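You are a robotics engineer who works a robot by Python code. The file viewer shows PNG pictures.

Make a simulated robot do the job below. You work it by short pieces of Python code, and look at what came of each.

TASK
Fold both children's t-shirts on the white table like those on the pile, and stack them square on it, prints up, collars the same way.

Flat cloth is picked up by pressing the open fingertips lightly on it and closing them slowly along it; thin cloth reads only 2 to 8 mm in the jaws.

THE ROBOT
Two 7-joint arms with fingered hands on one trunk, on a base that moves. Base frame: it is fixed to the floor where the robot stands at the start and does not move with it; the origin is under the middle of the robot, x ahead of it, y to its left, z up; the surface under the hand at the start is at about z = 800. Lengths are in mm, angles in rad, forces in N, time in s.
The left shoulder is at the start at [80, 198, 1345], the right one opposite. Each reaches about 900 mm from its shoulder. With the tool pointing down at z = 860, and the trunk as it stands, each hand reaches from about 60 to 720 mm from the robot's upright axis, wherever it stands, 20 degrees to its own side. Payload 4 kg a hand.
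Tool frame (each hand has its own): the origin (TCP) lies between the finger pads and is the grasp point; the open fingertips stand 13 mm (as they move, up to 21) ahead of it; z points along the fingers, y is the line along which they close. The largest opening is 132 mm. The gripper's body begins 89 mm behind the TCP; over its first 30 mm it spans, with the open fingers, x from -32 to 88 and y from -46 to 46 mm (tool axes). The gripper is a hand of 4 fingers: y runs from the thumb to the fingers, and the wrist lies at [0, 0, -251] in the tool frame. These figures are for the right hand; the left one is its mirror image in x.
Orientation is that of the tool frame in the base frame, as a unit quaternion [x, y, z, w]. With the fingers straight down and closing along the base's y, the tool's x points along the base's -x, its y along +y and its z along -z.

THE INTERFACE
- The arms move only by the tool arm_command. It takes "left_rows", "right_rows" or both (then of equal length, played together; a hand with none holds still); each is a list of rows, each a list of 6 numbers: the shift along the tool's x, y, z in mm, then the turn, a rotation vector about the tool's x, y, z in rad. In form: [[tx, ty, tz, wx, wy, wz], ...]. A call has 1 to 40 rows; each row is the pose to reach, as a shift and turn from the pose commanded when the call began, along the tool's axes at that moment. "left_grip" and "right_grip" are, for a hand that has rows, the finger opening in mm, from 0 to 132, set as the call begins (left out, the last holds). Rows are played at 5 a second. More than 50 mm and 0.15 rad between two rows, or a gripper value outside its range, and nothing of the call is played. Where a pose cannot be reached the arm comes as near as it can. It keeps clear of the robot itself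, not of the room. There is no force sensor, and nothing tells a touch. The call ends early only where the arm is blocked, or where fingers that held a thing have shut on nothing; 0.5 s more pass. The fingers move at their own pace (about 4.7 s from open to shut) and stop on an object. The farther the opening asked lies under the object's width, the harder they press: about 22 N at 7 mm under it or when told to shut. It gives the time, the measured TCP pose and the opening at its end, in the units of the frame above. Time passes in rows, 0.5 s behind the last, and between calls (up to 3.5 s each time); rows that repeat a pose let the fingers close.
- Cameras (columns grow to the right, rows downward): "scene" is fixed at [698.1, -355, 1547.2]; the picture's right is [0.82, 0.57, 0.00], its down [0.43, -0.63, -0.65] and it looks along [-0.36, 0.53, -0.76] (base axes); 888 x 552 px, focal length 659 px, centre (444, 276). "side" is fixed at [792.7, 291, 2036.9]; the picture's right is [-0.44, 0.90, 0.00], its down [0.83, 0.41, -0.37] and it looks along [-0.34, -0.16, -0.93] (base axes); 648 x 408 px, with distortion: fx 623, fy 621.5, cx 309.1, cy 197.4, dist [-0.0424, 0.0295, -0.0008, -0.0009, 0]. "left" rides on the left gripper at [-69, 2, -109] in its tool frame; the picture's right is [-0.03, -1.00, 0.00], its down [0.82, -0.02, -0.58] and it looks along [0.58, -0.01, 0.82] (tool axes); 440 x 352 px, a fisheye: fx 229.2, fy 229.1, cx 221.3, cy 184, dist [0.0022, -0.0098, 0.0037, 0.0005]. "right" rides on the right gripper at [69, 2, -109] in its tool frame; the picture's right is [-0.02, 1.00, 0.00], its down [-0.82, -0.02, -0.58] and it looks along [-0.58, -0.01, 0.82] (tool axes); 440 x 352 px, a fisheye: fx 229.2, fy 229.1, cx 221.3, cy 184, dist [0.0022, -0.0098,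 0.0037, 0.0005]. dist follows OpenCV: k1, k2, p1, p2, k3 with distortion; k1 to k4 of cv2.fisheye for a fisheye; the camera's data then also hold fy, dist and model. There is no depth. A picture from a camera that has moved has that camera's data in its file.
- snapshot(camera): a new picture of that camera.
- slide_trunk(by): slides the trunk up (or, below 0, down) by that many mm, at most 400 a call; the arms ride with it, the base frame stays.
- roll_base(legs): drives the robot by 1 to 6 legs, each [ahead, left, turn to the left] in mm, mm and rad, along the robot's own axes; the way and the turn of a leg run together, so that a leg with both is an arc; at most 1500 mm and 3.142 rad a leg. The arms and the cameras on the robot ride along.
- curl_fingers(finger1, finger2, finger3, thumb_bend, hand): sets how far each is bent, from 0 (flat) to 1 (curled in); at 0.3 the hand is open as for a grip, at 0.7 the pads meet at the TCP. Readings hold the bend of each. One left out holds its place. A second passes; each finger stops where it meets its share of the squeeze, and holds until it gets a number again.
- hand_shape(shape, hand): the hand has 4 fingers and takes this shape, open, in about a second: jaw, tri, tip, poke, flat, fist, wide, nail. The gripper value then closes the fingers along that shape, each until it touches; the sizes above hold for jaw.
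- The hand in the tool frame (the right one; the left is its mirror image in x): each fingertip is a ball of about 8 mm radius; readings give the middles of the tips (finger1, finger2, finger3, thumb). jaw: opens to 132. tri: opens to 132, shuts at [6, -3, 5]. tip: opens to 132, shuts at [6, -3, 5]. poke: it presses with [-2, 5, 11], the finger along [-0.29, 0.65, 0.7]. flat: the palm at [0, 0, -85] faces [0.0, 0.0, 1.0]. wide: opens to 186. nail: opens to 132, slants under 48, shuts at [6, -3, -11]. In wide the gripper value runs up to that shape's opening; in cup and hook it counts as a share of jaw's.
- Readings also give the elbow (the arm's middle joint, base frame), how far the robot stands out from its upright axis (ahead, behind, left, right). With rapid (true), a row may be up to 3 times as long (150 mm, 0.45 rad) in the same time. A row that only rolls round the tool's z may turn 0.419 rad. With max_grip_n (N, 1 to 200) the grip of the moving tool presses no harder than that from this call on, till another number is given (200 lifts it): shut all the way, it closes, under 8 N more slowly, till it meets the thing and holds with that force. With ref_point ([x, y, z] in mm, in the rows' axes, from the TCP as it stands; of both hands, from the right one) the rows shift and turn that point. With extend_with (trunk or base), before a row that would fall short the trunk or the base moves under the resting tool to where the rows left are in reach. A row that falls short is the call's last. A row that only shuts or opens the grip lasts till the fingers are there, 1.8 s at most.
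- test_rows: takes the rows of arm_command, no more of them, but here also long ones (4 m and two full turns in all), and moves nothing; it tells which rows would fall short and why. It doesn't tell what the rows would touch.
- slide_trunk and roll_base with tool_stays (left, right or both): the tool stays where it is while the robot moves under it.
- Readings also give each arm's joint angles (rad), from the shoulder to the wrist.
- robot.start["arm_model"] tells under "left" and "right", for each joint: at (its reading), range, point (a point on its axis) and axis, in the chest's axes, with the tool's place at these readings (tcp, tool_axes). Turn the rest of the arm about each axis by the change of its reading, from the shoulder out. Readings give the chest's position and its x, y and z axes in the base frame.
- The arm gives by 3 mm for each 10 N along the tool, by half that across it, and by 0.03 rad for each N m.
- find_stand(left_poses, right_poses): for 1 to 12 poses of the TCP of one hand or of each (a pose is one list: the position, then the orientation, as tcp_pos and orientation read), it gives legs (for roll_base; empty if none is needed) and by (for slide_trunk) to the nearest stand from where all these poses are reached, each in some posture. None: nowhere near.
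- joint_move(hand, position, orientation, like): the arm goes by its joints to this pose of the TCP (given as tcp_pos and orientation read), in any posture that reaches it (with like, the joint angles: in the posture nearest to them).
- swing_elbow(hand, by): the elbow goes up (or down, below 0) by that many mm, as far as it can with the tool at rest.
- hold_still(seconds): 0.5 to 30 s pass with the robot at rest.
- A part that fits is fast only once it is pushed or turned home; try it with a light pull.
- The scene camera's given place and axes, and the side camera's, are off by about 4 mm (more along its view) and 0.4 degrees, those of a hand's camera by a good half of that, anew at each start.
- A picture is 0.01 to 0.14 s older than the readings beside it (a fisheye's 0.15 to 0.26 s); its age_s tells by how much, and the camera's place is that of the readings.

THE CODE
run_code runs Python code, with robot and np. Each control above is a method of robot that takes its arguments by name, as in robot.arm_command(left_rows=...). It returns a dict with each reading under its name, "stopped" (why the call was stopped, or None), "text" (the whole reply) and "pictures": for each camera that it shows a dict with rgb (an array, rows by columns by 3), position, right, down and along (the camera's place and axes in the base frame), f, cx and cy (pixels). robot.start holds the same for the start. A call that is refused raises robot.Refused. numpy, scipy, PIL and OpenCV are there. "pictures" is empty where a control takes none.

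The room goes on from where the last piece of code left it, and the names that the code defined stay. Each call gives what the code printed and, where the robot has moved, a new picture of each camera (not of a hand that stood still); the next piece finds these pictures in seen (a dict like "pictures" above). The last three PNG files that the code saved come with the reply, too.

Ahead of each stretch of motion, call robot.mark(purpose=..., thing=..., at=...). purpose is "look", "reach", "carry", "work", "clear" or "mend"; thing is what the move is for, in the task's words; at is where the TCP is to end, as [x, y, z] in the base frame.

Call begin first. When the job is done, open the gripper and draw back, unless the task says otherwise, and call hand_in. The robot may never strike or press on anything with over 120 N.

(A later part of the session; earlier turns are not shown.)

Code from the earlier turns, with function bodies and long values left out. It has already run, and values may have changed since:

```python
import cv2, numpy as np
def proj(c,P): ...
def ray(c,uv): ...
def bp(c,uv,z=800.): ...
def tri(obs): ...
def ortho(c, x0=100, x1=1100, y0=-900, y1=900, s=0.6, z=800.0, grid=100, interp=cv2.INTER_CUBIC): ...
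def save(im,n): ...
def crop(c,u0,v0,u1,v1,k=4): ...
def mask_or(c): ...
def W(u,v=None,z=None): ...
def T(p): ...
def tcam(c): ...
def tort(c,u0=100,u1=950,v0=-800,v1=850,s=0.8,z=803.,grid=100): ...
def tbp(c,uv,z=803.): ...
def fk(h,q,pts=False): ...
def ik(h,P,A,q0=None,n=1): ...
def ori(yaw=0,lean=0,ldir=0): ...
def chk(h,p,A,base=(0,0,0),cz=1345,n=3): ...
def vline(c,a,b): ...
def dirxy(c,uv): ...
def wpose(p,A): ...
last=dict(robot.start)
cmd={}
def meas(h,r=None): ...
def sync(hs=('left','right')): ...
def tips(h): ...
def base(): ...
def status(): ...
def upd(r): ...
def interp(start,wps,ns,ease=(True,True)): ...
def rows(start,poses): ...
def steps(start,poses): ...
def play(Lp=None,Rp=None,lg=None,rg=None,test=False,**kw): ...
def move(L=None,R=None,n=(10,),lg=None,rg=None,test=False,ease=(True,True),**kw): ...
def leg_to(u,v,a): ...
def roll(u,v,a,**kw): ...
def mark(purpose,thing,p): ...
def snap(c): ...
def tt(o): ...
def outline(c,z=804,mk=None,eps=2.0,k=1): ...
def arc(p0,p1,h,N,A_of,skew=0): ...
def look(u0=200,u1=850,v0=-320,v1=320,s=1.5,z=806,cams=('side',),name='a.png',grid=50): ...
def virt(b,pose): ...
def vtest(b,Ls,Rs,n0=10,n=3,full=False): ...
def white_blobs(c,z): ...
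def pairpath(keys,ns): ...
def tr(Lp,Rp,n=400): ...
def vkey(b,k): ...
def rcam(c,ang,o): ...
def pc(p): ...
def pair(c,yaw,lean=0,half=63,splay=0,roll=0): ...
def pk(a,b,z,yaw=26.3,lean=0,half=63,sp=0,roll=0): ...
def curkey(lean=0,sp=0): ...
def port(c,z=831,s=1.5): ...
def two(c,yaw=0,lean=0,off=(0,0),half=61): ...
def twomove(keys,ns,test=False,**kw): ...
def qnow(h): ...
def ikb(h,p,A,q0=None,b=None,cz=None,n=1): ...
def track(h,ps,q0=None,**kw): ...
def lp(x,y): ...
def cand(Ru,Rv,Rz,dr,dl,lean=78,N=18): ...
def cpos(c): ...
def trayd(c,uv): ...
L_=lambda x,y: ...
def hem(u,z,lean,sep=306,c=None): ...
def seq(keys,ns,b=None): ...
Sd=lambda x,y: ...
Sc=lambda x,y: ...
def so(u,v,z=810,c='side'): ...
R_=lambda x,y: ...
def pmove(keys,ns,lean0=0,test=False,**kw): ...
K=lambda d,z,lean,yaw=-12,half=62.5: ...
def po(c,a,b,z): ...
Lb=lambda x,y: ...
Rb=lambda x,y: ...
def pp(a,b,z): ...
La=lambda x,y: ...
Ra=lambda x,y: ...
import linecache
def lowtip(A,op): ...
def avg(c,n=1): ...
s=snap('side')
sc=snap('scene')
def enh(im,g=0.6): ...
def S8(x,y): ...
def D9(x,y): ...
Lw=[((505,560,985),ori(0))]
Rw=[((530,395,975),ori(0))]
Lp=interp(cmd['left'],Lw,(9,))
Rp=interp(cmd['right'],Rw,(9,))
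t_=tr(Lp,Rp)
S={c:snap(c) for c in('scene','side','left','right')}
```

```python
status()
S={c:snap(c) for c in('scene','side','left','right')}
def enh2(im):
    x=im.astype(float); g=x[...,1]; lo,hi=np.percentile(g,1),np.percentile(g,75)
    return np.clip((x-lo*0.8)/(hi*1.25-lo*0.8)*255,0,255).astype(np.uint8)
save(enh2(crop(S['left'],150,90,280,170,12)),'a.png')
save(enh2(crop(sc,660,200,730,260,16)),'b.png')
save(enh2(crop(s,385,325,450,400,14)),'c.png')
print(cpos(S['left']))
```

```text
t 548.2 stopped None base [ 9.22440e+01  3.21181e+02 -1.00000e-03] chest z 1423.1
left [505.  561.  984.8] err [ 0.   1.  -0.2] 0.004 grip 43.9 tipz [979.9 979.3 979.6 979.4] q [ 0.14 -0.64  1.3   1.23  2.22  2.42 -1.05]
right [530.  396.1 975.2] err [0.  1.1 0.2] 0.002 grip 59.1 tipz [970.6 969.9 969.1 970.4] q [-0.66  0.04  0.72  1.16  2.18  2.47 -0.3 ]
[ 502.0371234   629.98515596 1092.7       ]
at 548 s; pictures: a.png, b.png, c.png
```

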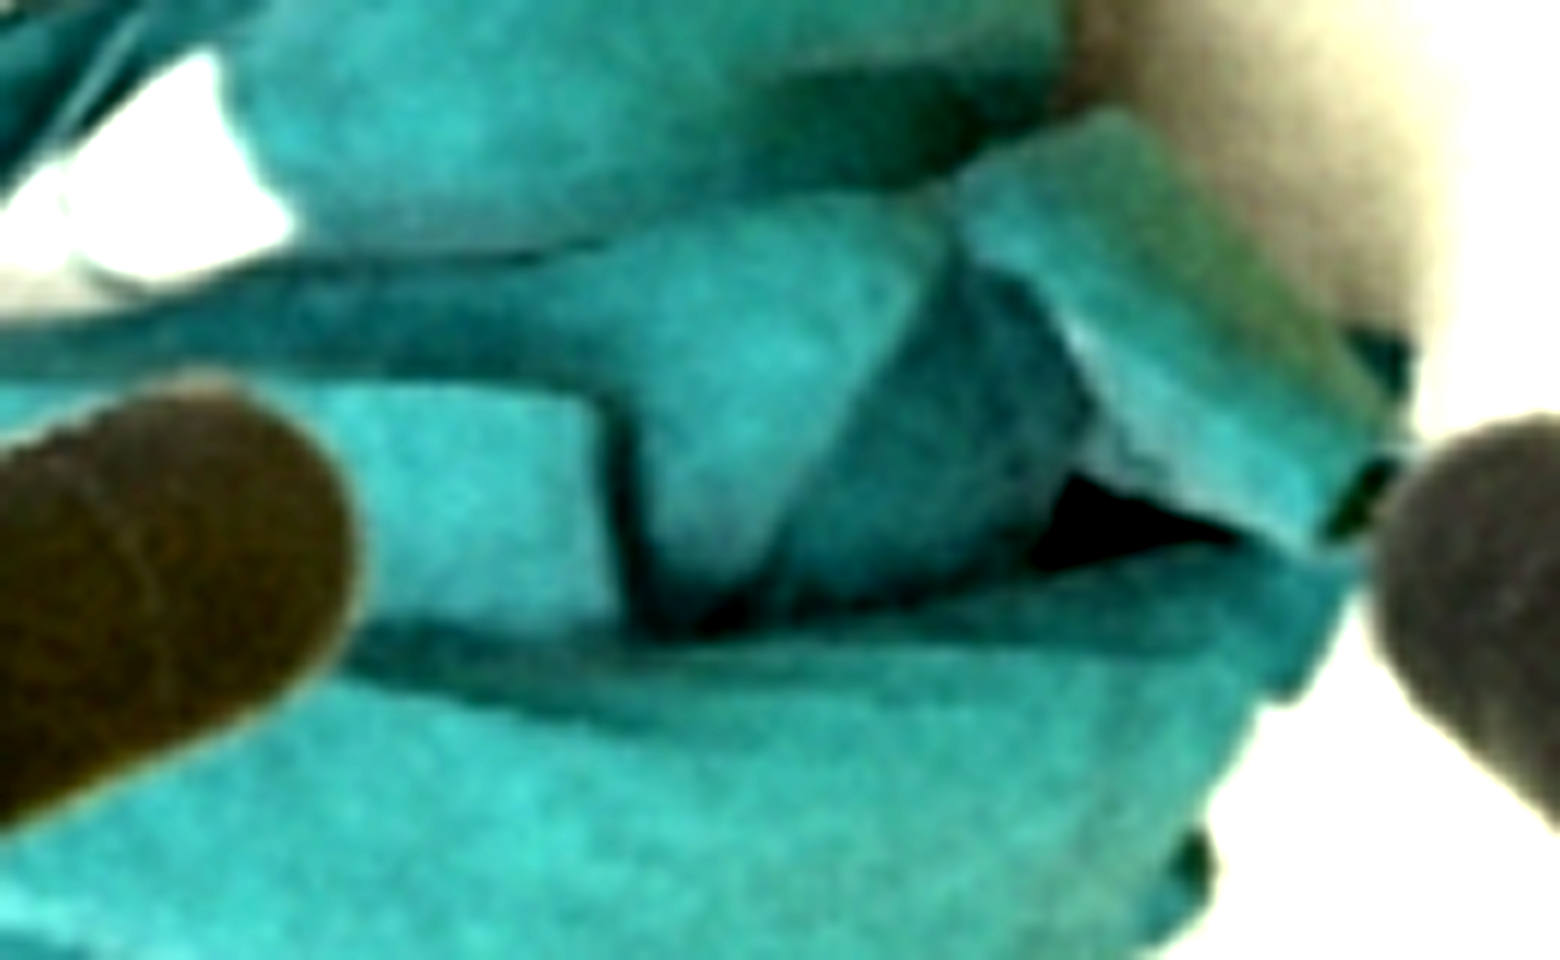

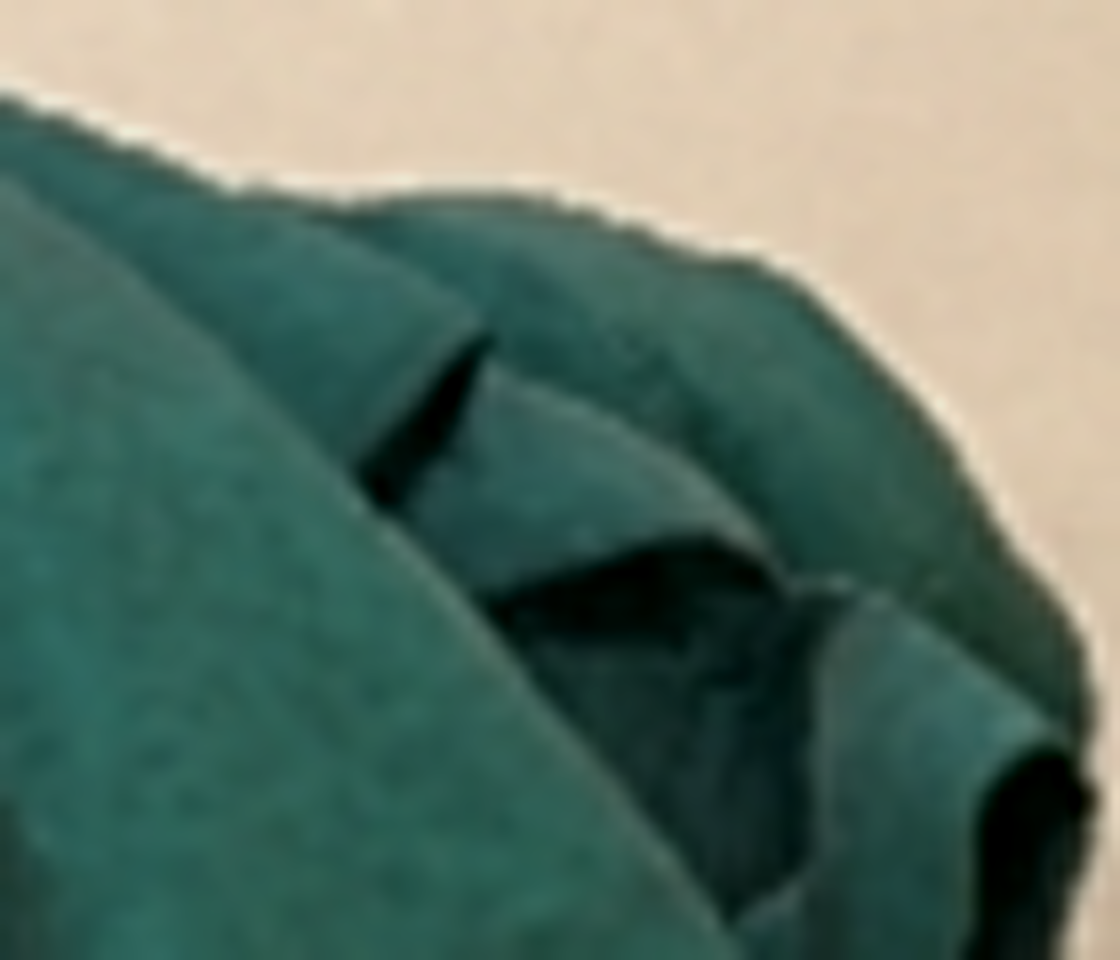

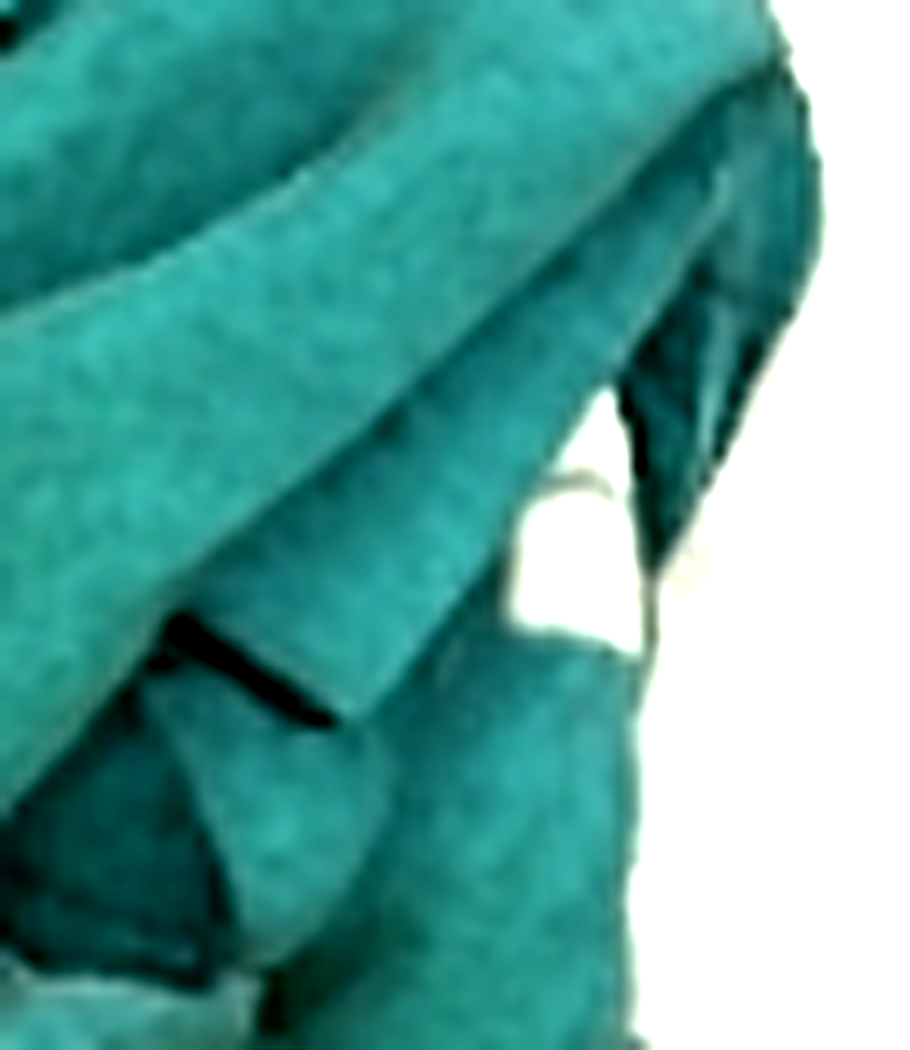

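```python
Lc=lambda x,y:(S['left'],(150+(x+.5)/12-.5,90+(y+.5)/12-.5))
Sc=lambda x,y:(sc,(660+(x+.5)/16-.5,200+(y+.5)/16-.5))
Sd=lambda x,y:(s,(385+(x+.5)/14-.5,325+(y+.5)/14-.5))
print('P3',tt([Lc(592,402),Sc(487,330),Sd(345,715)]),tt([Lc(592,402),Sc(487,330)]))
print('collar junction',tt([Lc(950,200),Sc(790,590),Sd(255,965)]))
print('P1',tt([Lc(1305,610),S8(1272,715),D9(372,1028)]))
def curve(cA,ptsA,obsB):
    # intersect ray of B with the fan of rays through polyline in A
    o=cpos(cA); ds=[trayd(*p) for p in ptsA]; o2=cpos(obsB[0]); d=trayd(*obsB); out=[]
    for a,b in zip(ds[:-1],ds[1:]):
        n=np.cross(a,b); t=n@(o-o2)/(n@d); X=o2+t*d
        w=np.linalg.lstsq(np.c_[a,b],X-o,rcond=None)[0]
        if w.min()>-0.1*w.sum(): out.append(X.round())
    return out
seam=[Sc(487,330),Sc(380,240),Sc(240,190),Sc(0,95),S8(770,208)]
for x,y in((500,390),(350,385),(100,385),(0,388)): print('seam',curve(sc,seam,Lc(x,y)))
hemE=[Sc(487,330),Sc(355,470)]
for x,y in((605,500),(620,600)): print('hem',curve(sc,hemE,Lc(x,y)))
neck=[Sc(790,590),Sc(720,540),Sc(650,545),Sc(490,600)]
for x,y in((900,300),(850,400),(800,500),(770,570)): print('neck edge',curve(sc,neck,Lc(x,y)))
print('print corner',tt([Lc(295,225),Sd(505,625)]),tt([Lc(212,55),Sd(640,655)]))
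top=[Sc(0,180),Sc(370,505),Sc(735,925)]
for x,y in((350,680),(600,690),(900,680)): print('top flap edge',curve(sc,top,Lc(x,y)))
```

```text
P3 (array([481.6, 546.6, 870.6]), [array([1.4, 1.3]), array([-1.8, -0.3]), array([0.8, 1.3])]) (array([481.8, 548.4, 870.3]), [array([ 1.6, -0.4]), array([-1. , -0.7])])
collar junction (array([511.6, 559.1, 851.6]), [array([0.8, 1.9]), array([-2. , -0.2]), array([1. , 1.9])])
P1 (array([544.5, 519.4, 848.5]), [array([-2.3,  0.6]), array([ 0.7, -0.1]), array([-0.5,  1. ])])
seam [array([472., 549., 871.])]
seam [array([459., 549., 868.]), array([459., 549., 868.])]
seam [array([435., 547., 864.])]
seam [array([425., 547., 861.])]
hem []
hem []
neck edge [array([506., 553., 857.])]
neck edge [array([502., 544., 857.])]
neck edge []
neck edge []
print corner (array([450.1, 554.7, 838.7]), [array([ 1.3, -0.1]), array([ 0.5, -0.6])]) (array([441.4, 571.1, 835.2]), [array([0.7, 0. ]), array([ 0.3, -0.3])])
top flap edge [array([458., 523., 875.])]
top flap edge [array([481., 521., 873.])]
top flap edge [array([507., 520., 866.])]
at 548 s; pictures: none, as the robot has not moved
```

```python
def tipsat(p,A,op,h='left'):
    y=op/2+8; return p+np.array([[18,y,5],[-18,y,5],[-18,-y,5],[18,-y,5]])@A.T
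for yaw,lean,ld in((90,22,-63),(90,18,-58),(-90,22,-63)):
    A=ori(yaw,lean,ld); G=np.array([453,549,865.])-5*A[:,2]
    pre=G-30*A[:,2]+[0,3,0]
    Lp=interp(cmd['left'],[(pre+[0,5,25],A),(pre,A),(G,A)],(15,3,4))
    print(yaw,lean,tr(Lp,None) if False else robot.test_rows(left_rows=rows(cmd['left'],Lp))['text'][:200],steps(cmd['left'],Lp))
    o=track('left',Lp); print(o[-1][0],o[-1][1].round(2)); print(tipsat(G,A,22).round())
print([j['range'] for j in robot.start['arm_model']['left']['joints']] if 'joints' in robot.start['arm_model']['left'] else robot.start['arm_model']['left'].keys())
```

```text
90 22 every row is in reach
left fingertips at the last pose, as now bent (base frame): [[554.0, 391.0, 872.0], [588.0, 383.0, 878.0], [604.0, 437.0, 858.0], [570.0, 445.0, 852.0]] (np.float64(9.854860274377096), 0.161006758877723)
0.00029719000171224245 [ 0.45 -0.56  0.62  1.59  2.86  2.    0.48]
[[470. 532. 874.]
 [435. 531. 868.]
 [436. 566. 856.]
 [471. 567. 862.]]
90 18 every row is in reach
left fingertips at the last pose, as now bent (base frame): [[554.0, 391.0, 870.0], [588.0, 382.0, 876.0], [604.0, 438.0, 860.0], [570.0, 446.0, 854.0]] (np.float64(9.777779223313622), 0.1596770241573735)
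2.2742028002346068e-05 [ 0.39 -0.59  0.65  1.6   2.81  1.95  0.56]
[[470. 531. 873.]
 [435. 530. 867.]
 [436. 567. 857.]
 [471. 568. 863.]]
-90 22 every row is in reach
left fingertips at the last pose, as now bent (base frame): [[604.0, 437.0, 858.0], [570.0, 445.0, 852.0], [554.0, 391.0, 872.0], [588.0, 383.0, 878.0]] (np.float64(9.854860274377096), 0.16100675887772267)
0.00040043182046981104 [ 0.45 -0.56  0.62  1.59  2.86  2.   -2.66]
[[436. 566. 856.]
 [471. 567. 862.]
 [470. 532. 874.]
 [435. 531. 868.]]
dict_keys(['at', 'range', 'point', 'axis', 'slides', 'tcp', 'tool_axes'])
at 548 s; pictures: scene, side
```

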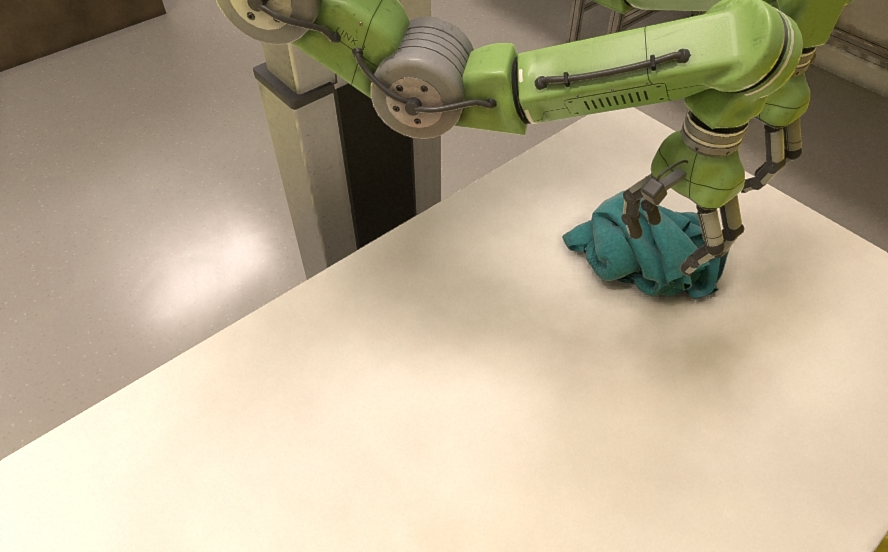

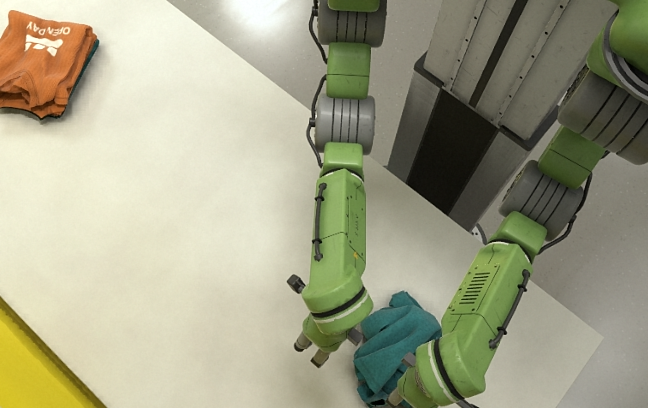

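```python
A=ori(90,20,-60); G=np.array([453,549,865.])-5*A[:,2]; pre=G-28*A[:,2]+[0,3,0]
Lp=interp(cmd['left'],[(pre,A)],(17,)); print(steps(cmd['left'],Lp))
mark('reach','teal t-shirt, left hem corner',G)
play(Lp,None,lg=22); status()
S={c:snap(c) for c in('left','right','scene')}
im=enh(crop(S['left'],130,60,310,280,5)).copy()
for p in ((482,548,871),(459,549,868),(435,547,864),(458,523,875),(481,521,873)):
    uv=np.ravel(proj(S['left'],W(p))); cv2.circle(im,(int((uv[0]-130+.5)*5),int((uv[1]-60+.5)*5)),5,(255,0,0),-1)
for p in tipsat(G,A,22):
    uv=np.ravel(proj(S['left'],W(p))); cv2.circle(im,(int((uv[0]-130+.5)*5),int((uv[1]-60+.5)*5)),8,(255,255,0),2)
save(im,'a.png')
```

```text
(np.float64(8.646628027158076), 0.1378988224436465)
t 552.0 stopped None base [ 9.22440e+01  3.21181e+02 -1.00000e-03] chest z 1423.1
left [447.3 562.7 895.8] err [-0.1  0.9 -0.2] 0.004 grip 21.1 tipz [892.8 900.2 888.8 882.6] q [ 0.48 -0.64  0.72  1.64  2.78  2.09  0.43]
right [529.8 396.  975.2] err [-0.2  1.   0.2] 0.003 grip 59.1 tipz [970.6 969.9 969.1 970.4] q [-0.66  0.04  0.72  1.16  2.18  2.47 -0.3 ]
at 552 s; pictures: scene, left, side, a.png
```

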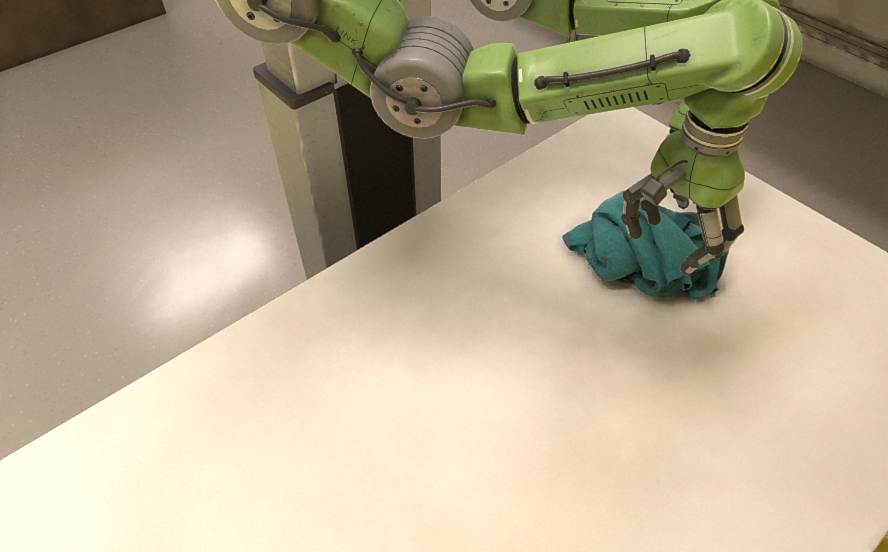

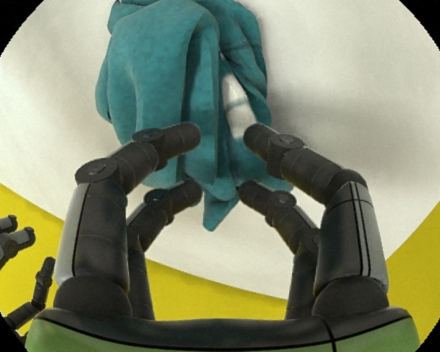

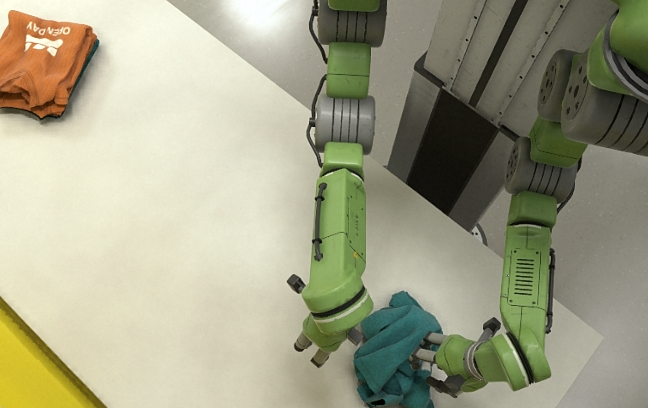

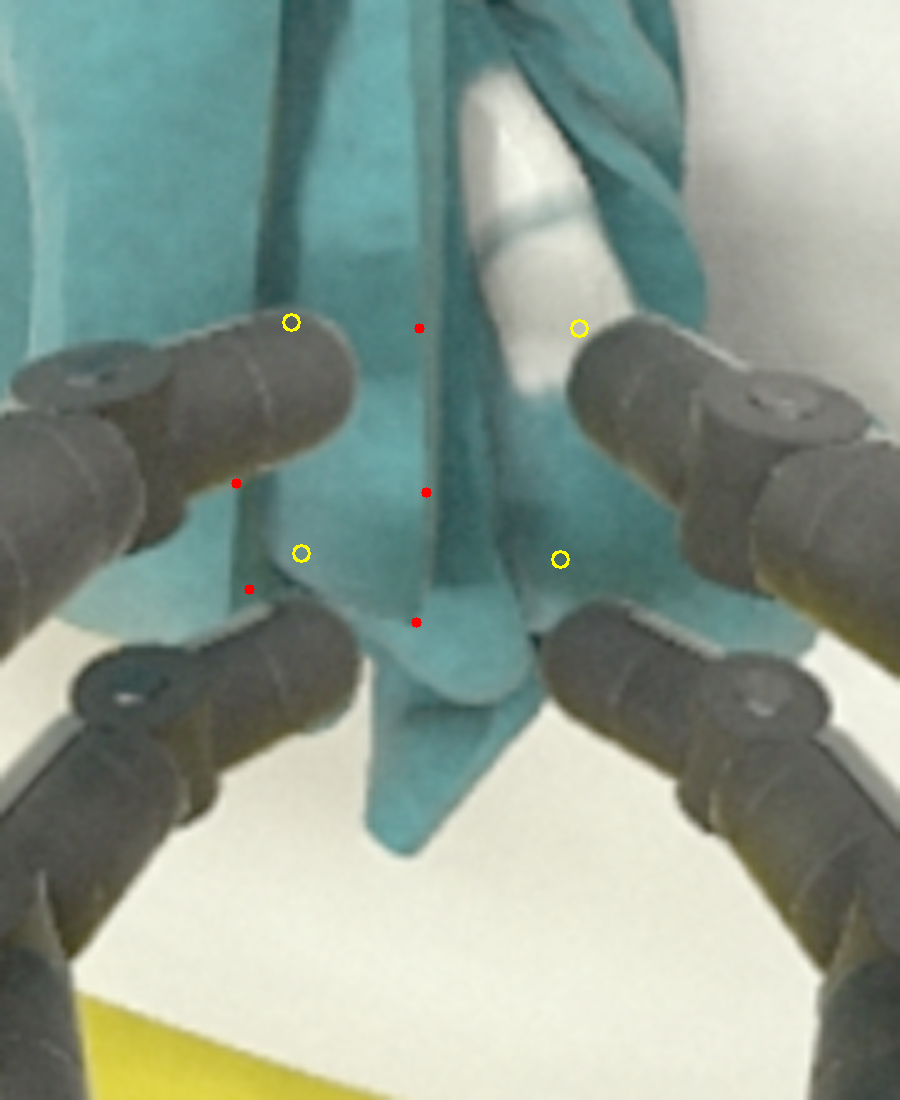

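```python
G=np.array([453,549.5,863.])-5*A[:,2]
move(L=[(G,A)],n=(5,)); 
p0=snap('left')
G2=np.array([453,542,864.])-5*A[:,2]
move(L=[(G2,A),(G2,A)],n=(4,3),lg=0); status()
p1=snap('left'); save(np.hstack([enh(crop(p0,130,60,310,280,4)),enh(crop(p1,130,60,310,280,4))]),'a.png')
```

```text
t 555.4 stopped None base [ 9.22440e+01  3.21181e+02 -1.00000e-03] chest z 1423.1
left [452.1 543.4 868.6] err [-0.  -0.1 -0.1] 0.004 grip 0.0 tipz [862.2 866.5 863.6 857.5] q [ 0.41 -0.61  0.64  1.61  2.85  1.95  0.55]
right [529.8 396.  975.3] err [-0.2  1.   0.3] 0.003 grip 59.1 tipz [970.7 970.  969.2 970.5] q [-0.66  0.04  0.72  1.16  2.18  2.47 -0.3 ]
at 555 s; pictures: scene, left, side, a.png
```

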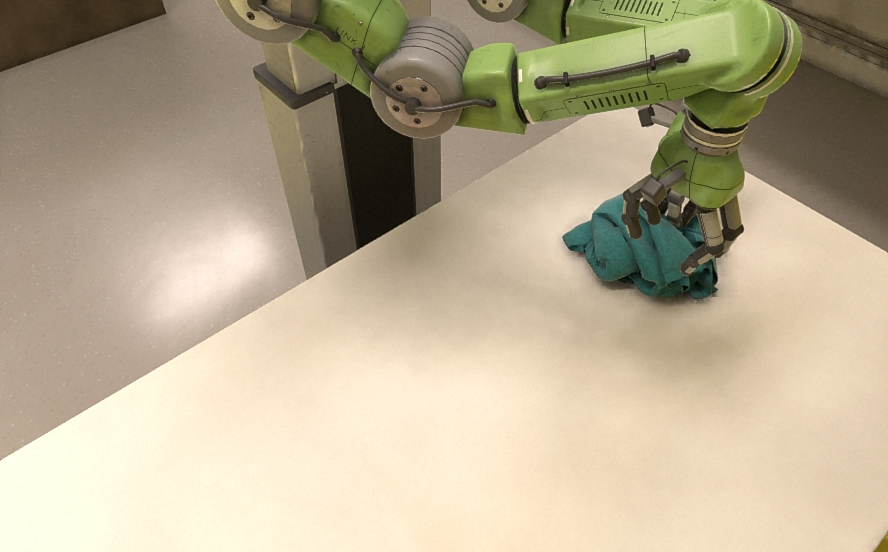

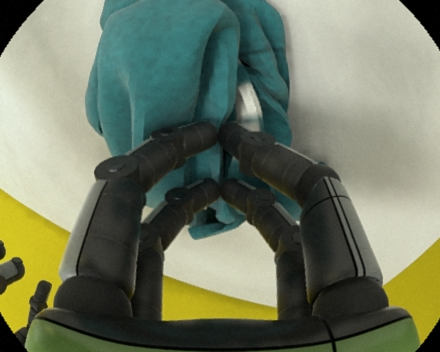

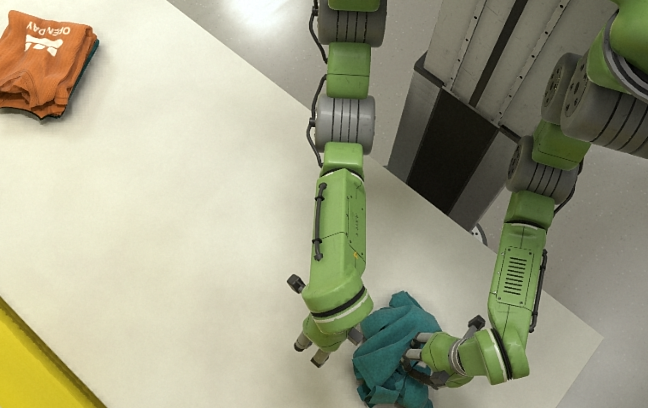

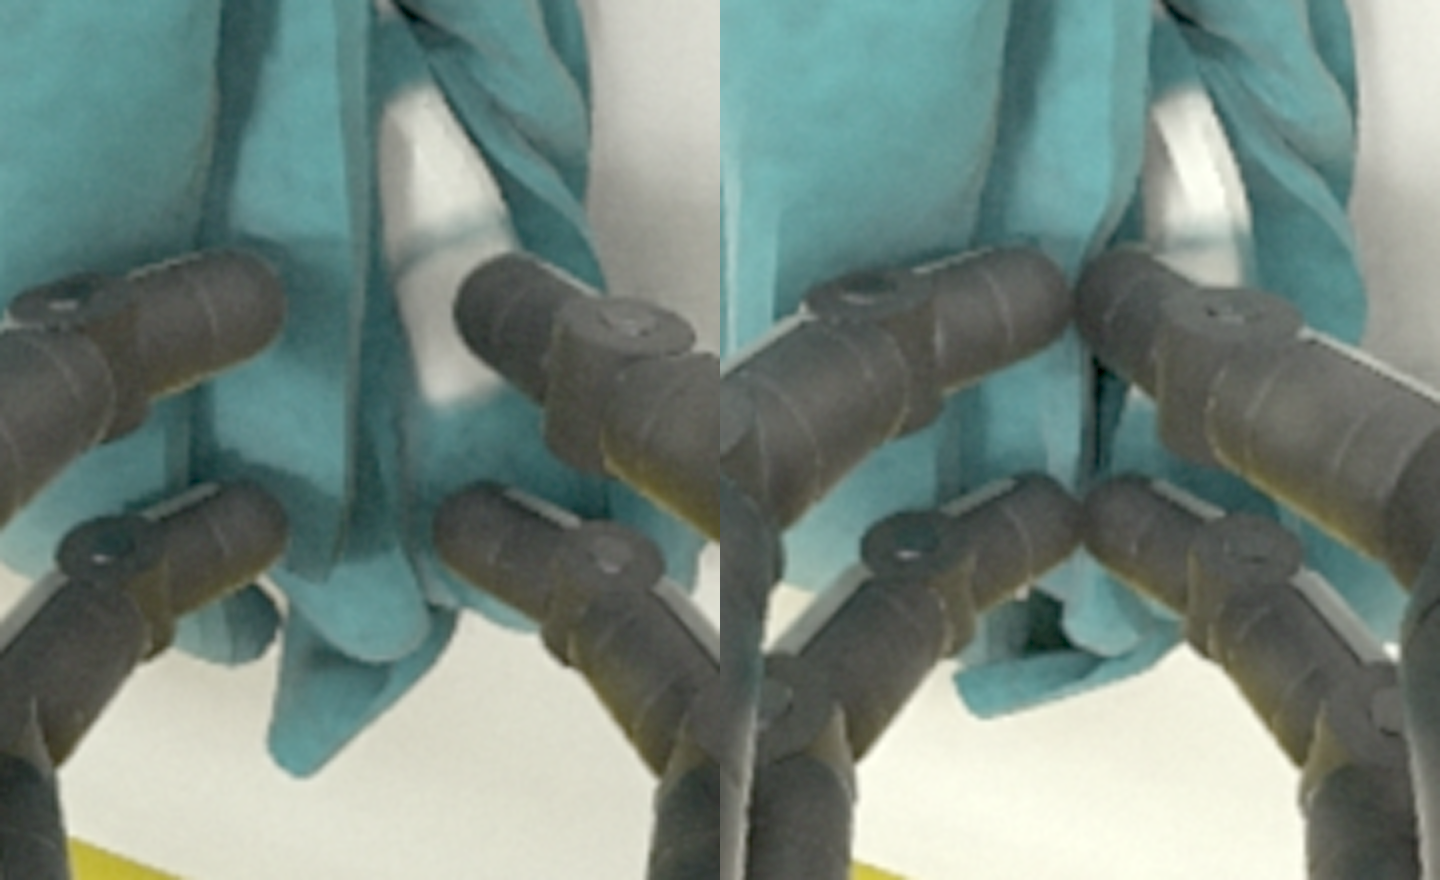

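```python
S={c:snap(c) for c in('left','side','scene')}
save(enh2(crop(S['left'],185,100,260,240,9)),'a.png'); save(enh(crop(S['side'],370,320,460,408,10)),'b.png')
print(last['left_fingertips'], [k for k in last])
```

```text
[[-18.8, 10.1, 6.6], [17.7, 6.5, 7.4], [18.2, -6.7, 6.5], [-18.1, -5.1, 7.0]] ['stopped', 'text', 'time_s', 'left_tcp_pos', 'left_orientation', 'left_gripper_width', 'left_shape', 'left_bend', 'left_fingertips', 'left_joint angles', 'left_elbow', 'right_tcp_pos', 'right_orientation', 'right_gripper_width', 'right_shape', 'right_bend', 'right_fingertips', 'right_joint angles', 'right_elbow', 'trunk travel left (down, up)', 'robot x, y, heading', 'stands out', 'chest position', 'chest axes', 'pictures', 'arm_model', "left joints allow a turn about the tool's z of", "right joints allow a turn about the tool's z of", 'right hand out of reach, approached as far as the arm can', 'stopped in row 14 (left hand)', 'stopped in row 2 (left hand)']
at 556 s; pictures: a.png, b.png
```

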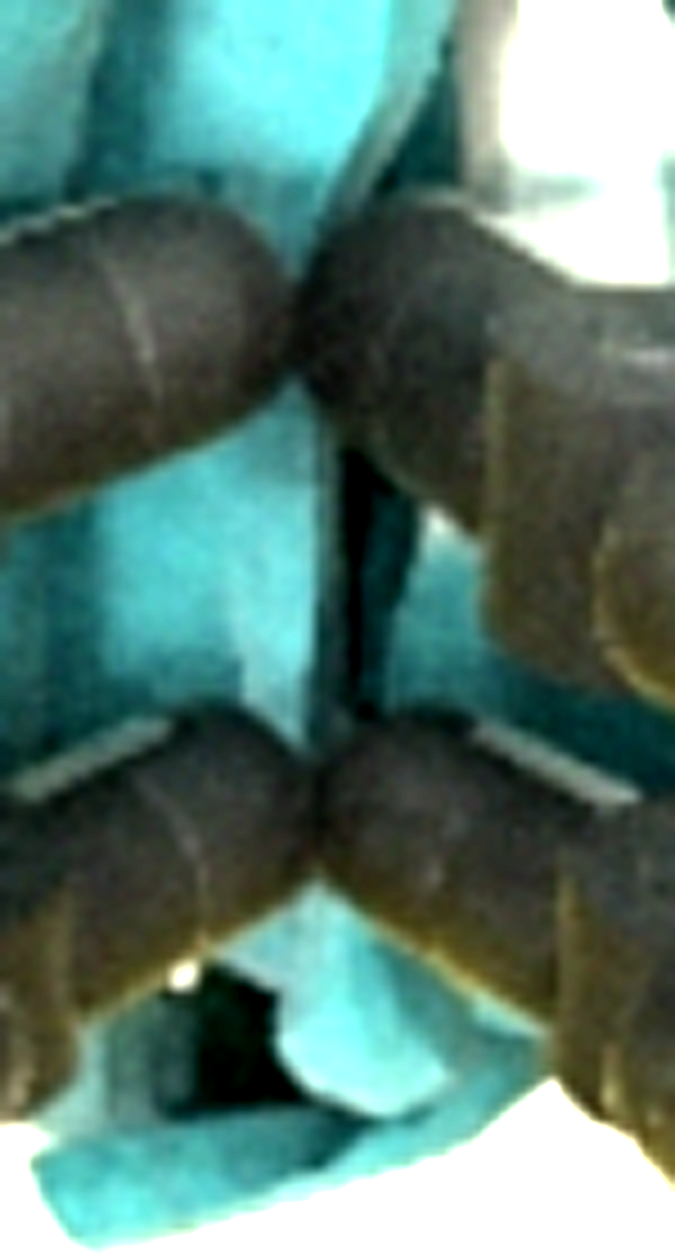

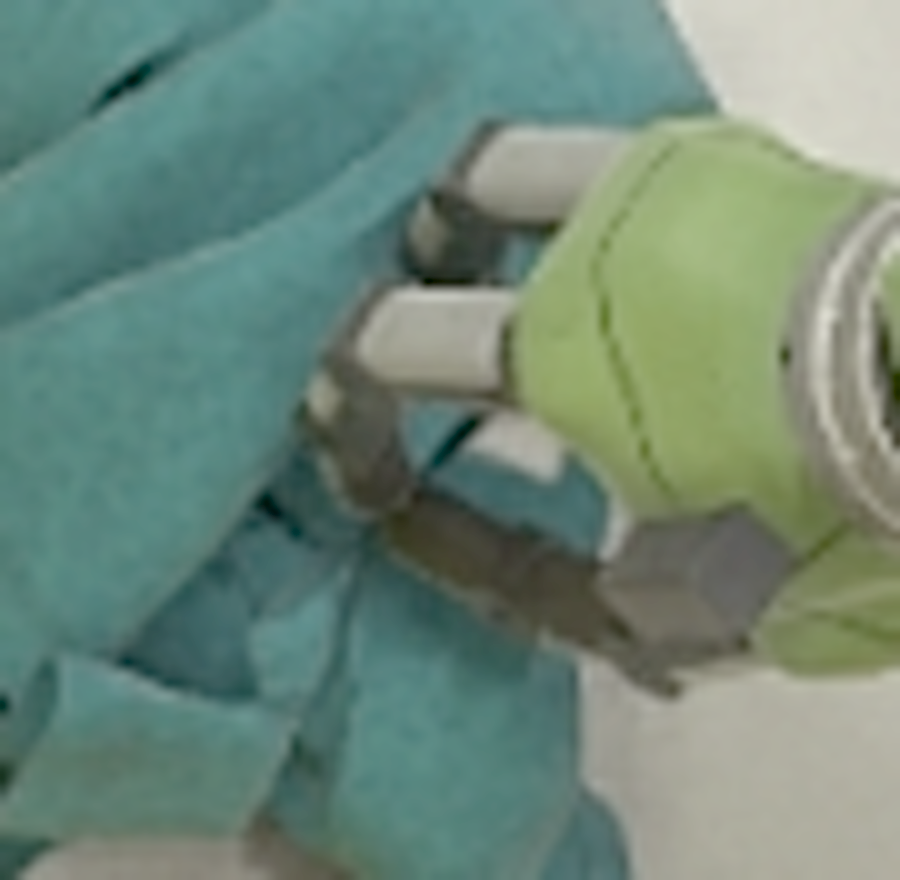

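```python
print(np.round(robot.start['arm_model']['left']['range'],2)); print(T(last['left_elbow']).round())
A=cmd['left'][1]; p=cmd['left'][0]
for lean,ld in((35,-75),(45,-80),(50,-70),(55,-80),(60,-60)):
    A2=ori(90+(ld+90)*0,lean,ld)
    Lp=interp(cmd['left'],[(np.array([453,570,880.]),A2),(np.array([453,545,868.]),A2)],(8,4))
    print(lean,ld,robot.test_rows(left_rows=rows(cmd['left'],Lp))['text'][:420]); o=track('left',Lp); print('   ',round(o[-1][0],2),o[-1][1].round(2))
```

```text
[[-1.87  1.87]
 [-1.15  2.16]
 [-0.45  1.66]
 [ 0.03  2.57]
 [-2.86  2.86]
 [-2.86  2.86]
 [-3.    3.  ]]
[ 126.  496. 1119.]
35 -75 left hand would fall short: row 12 (row 12: joint 5 at its end (1 is at the shoulder); short by 4.0 mm and 0.0 rad; another posture of the arm reaches the last pose; with extend_with the robot looks for a place from which the rows are in reach)
left fingertips at the last pose, as now bent (base frame): [[558.0, 402.0, 865.0], [594.0, 397.0, 868.0], [597.0, 408.0, 861.0], [562.0, 414.0, 856.0]]
    3.08 [ 0.59 -0.03 -0.21  1.9   2.86  2.34  0.22]
45 -80 left hand would fall short: row 12 (row 12: joint 5 at its end (1 is at the shoulder); short by 5.0 mm and 0.0 rad; another posture of the arm reaches the last pose; with extend_with the robot looks for a place from which the rows are in reach)
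left fingertips at the last pose, as now bent (base frame): [[558.0, 402.0, 867.0], [594.0, 397.0, 870.0], [597.0, 406.0, 860.0], [561.0, 412.0, 857.0]]
    4.43 [ 0.68  0.06 -0.21  1.72  2.86  2.5   0.04]
50 -70 left hand would fall short: row 4, 5, 6, 7, 8, 9, 10, 11, 12 (row 4: joint 3, 5 at its end (1 is at the shoulder); short by 4.0 mm and 0.122 rad; another posture of the arm reaches the last pose; with extend_with the robot looks for a place from which the rows are in reach)
left fingertips at the last pose, as now bent (base frame): [[559.0, 401.0, 866.0], [594.0, 398.0, 873.0], [598.0, 407.0, 863.0], [563.0, 410.0, 
    27.36 [ 0.76  0.04 -0.21  1.72  2.86  2.58 -0.13]
55 -80 left hand would fall short: row 11, 12 (row 11: joint 5 at its end (1 is at the shoulder); short by 9.0 mm and 0.0 rad; another posture of the arm reaches the last pose; with extend_with the robot looks for a place from which the rows are in reach)
left fingertips at the last pose, as now bent (base frame): [[558.0, 402.0, 869.0], [594.0, 397.0, 872.0], [597.0, 405.0, 861.0], [561.0, 411.0, 857.0]]
    9.5 [ 0.75  0.13 -0.21  1.54  2.86  2.64 -0.16]
60 -60 left hand would fall short: row 2, 3, 4, 5, 6, 7, 8, 9, 10, 11, 12 (row 2: joint 5 at its end (1 is at the shoulder); short by 3.0 mm and 0.07 rad; another posture of the arm reaches the last pose; with extend_with the robot looks for a place from which the rows are in reach)
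left fingertips at the last pose, as now bent (base frame): [[560.0, 399.0, 864.0], [593.0, 400.0, 877.0], [599.0, 408.0, 867.0], [565.0, 407.0
    52.31 [ 0.93  0.04 -0.21  1.62  2.86  2.73 -0.47]
at 556 s; pictures: scene, side
```

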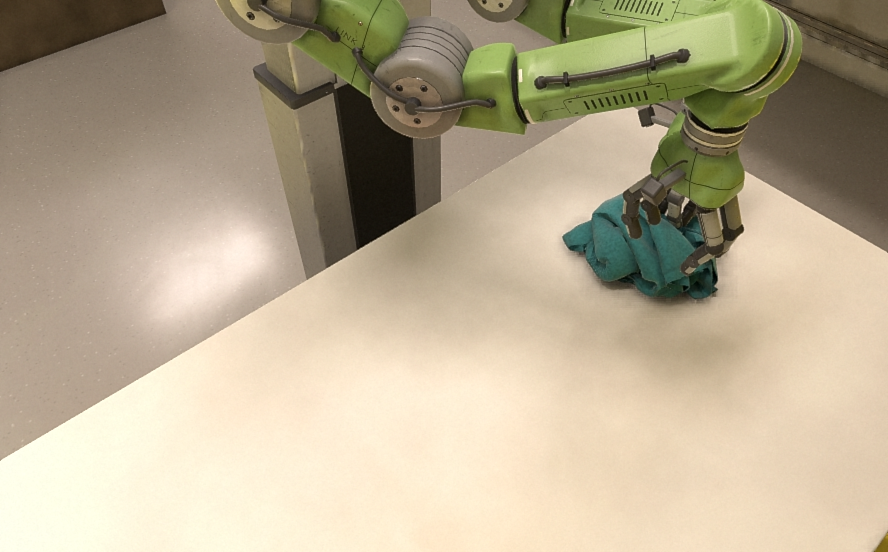

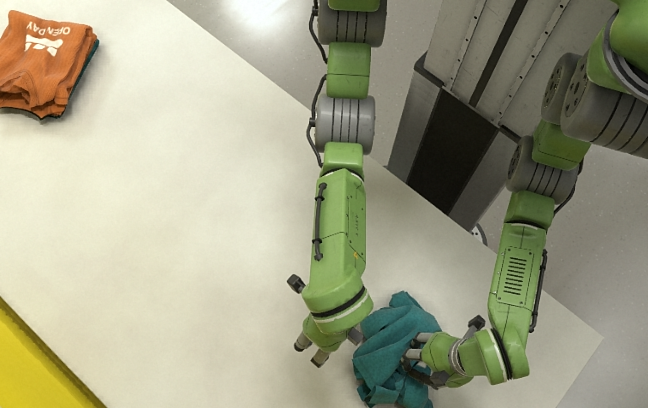

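```python
for lean,ld in((48,-86),(48,-90),(55,-88)):
    A2=ori(90,lean,ld)
    Lp=interp(cmd['left'],[(np.array([453,552,884.]),ori(90,27,-72)),(np.array([453,575,885.]),A2),(np.array([453,540,860.]),A2)],(3,6,4))
    print(lean,ld,robot.test_rows(left_rows=rows(cmd['left'],Lp))['text'][:120],steps(cmd['left'],Lp)); o=track('left',Lp); print('   ',round(o[-1][0],2),o[-1][1].round(2),(fk('left',o[-1][1],True)[2]+[base()[0],base()[1],1423]).round()[3:6].tolist())
```

```text
48 -86 every row is in reach
left fingertips at the last pose, as now bent (base frame): [[556.0, 398.0, 861.0], [592.0, 392.0, (np.float64(14.684438053506359), 0.08781857032004996)
    0.01 [ 0.66  0.03 -0.04  1.51  2.86  2.52  0.02] [[201.0, 542.0, 1087.0], [276.0, 600.0, 1044.0], [440.0, 727.0, 1028.0]]
48 -90 every row is in reach
left fingertips at the last pose, as now bent (base frame): [[556.0, 399.0, 862.0], [592.0, 391.0, (np.float64(14.684438053506359), 0.09219156033750547)
    0.0 [ 0.64 -0.18  0.48  1.13  2.86  2.48  0.04] [[214.0, 550.0, 1108.0], [288.0, 605.0, 1058.0], [453.0, 727.0, 1028.0]]
55 -88 every row is in reach
left fingertips at the last pose, as now bent (base frame): [[556.0, 399.0, 863.0], [592.0, 392.0, (np.float64(14.684438053506359), 0.11754501861533874)
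    0.0 [ 0.69  0.03  0.1   1.26  2.86  2.6  -0.09] [[219.0, 558.0, 1094.0], [288.0, 616.0, 1041.0], [445.0, 746.0, 1004.0]]
at 556 s; pictures: scene, side
```

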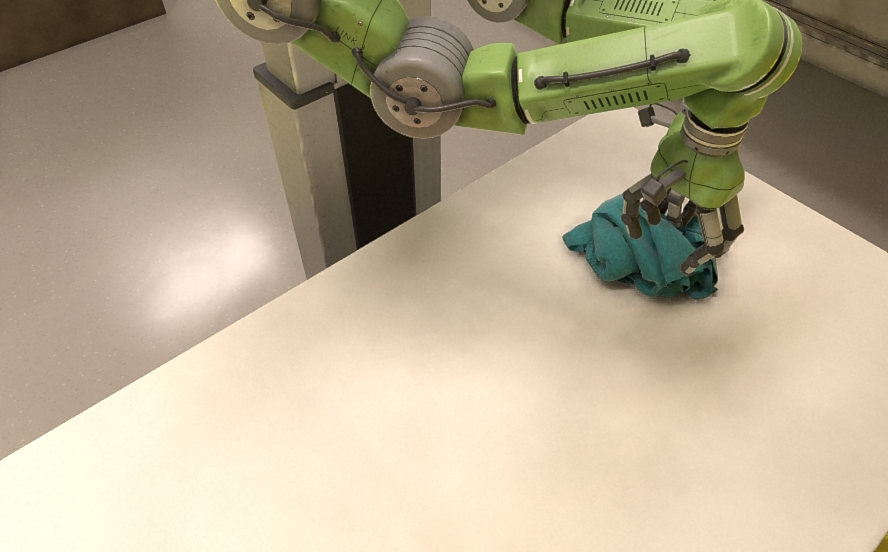

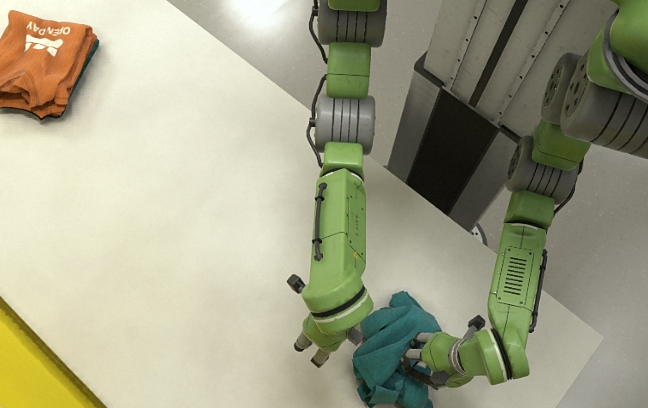

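```python
A2=ori(90,55,-88)
mark('mend','teal t-shirt, left hem corner: scoop under it',(453,545,865))
Lp=interp(cmd['left'],[(np.array([452,556,870.]),ori(90,24,-68)),(np.array([453,572,884.]),ori(90,38,-82)),(np.array([453,580,892.]),A2)],(3,3,4))
t_=robot.test_rows(left_rows=rows(cmd['left'],Lp))['text']; print(t_[:100],steps(cmd['left'],Lp))
if t_.startswith('every'):
    play(Lp[:3],None); play(Lp[3:],None,lg=28); status()
S={c:snap(c) for c in('left','right','side','scene')}
save(enh2(crop(S['left'],140,40,300,260,6)),'a.png'); save(enh(crop(S['side'],370,320,460,408,10)),'b.png')
```

```text
every row is in reach
left fingertips at the last pose, as now bent (base frame): [[567.0, 437.0, 89 (np.float64(8.451384498322975), 0.10431767485581546)
t 558.7 stopped None base [ 9.22440e+01  3.21181e+02 -1.00000e-03] chest z 1423.1
left [453.1 580.4 891.7] err [ 0.1  0.4 -0.3] 0.007 grip 29.4 tipz [906.3 907.3 871.3 870.3] q [ 0.79 -0.17  0.7   0.85  2.7   2.73 -0.28]
right [529.9 396.3 975.2] err [-0.1  1.3  0.2] 0.004 grip 59.1 tipz [970.6 969.9 969.1 970.4] q [-0.66  0.04  0.72  1.16  2.18  2.47 -0.3 ]
at 559 s; pictures: scene, left, side, a.png, b.png
```

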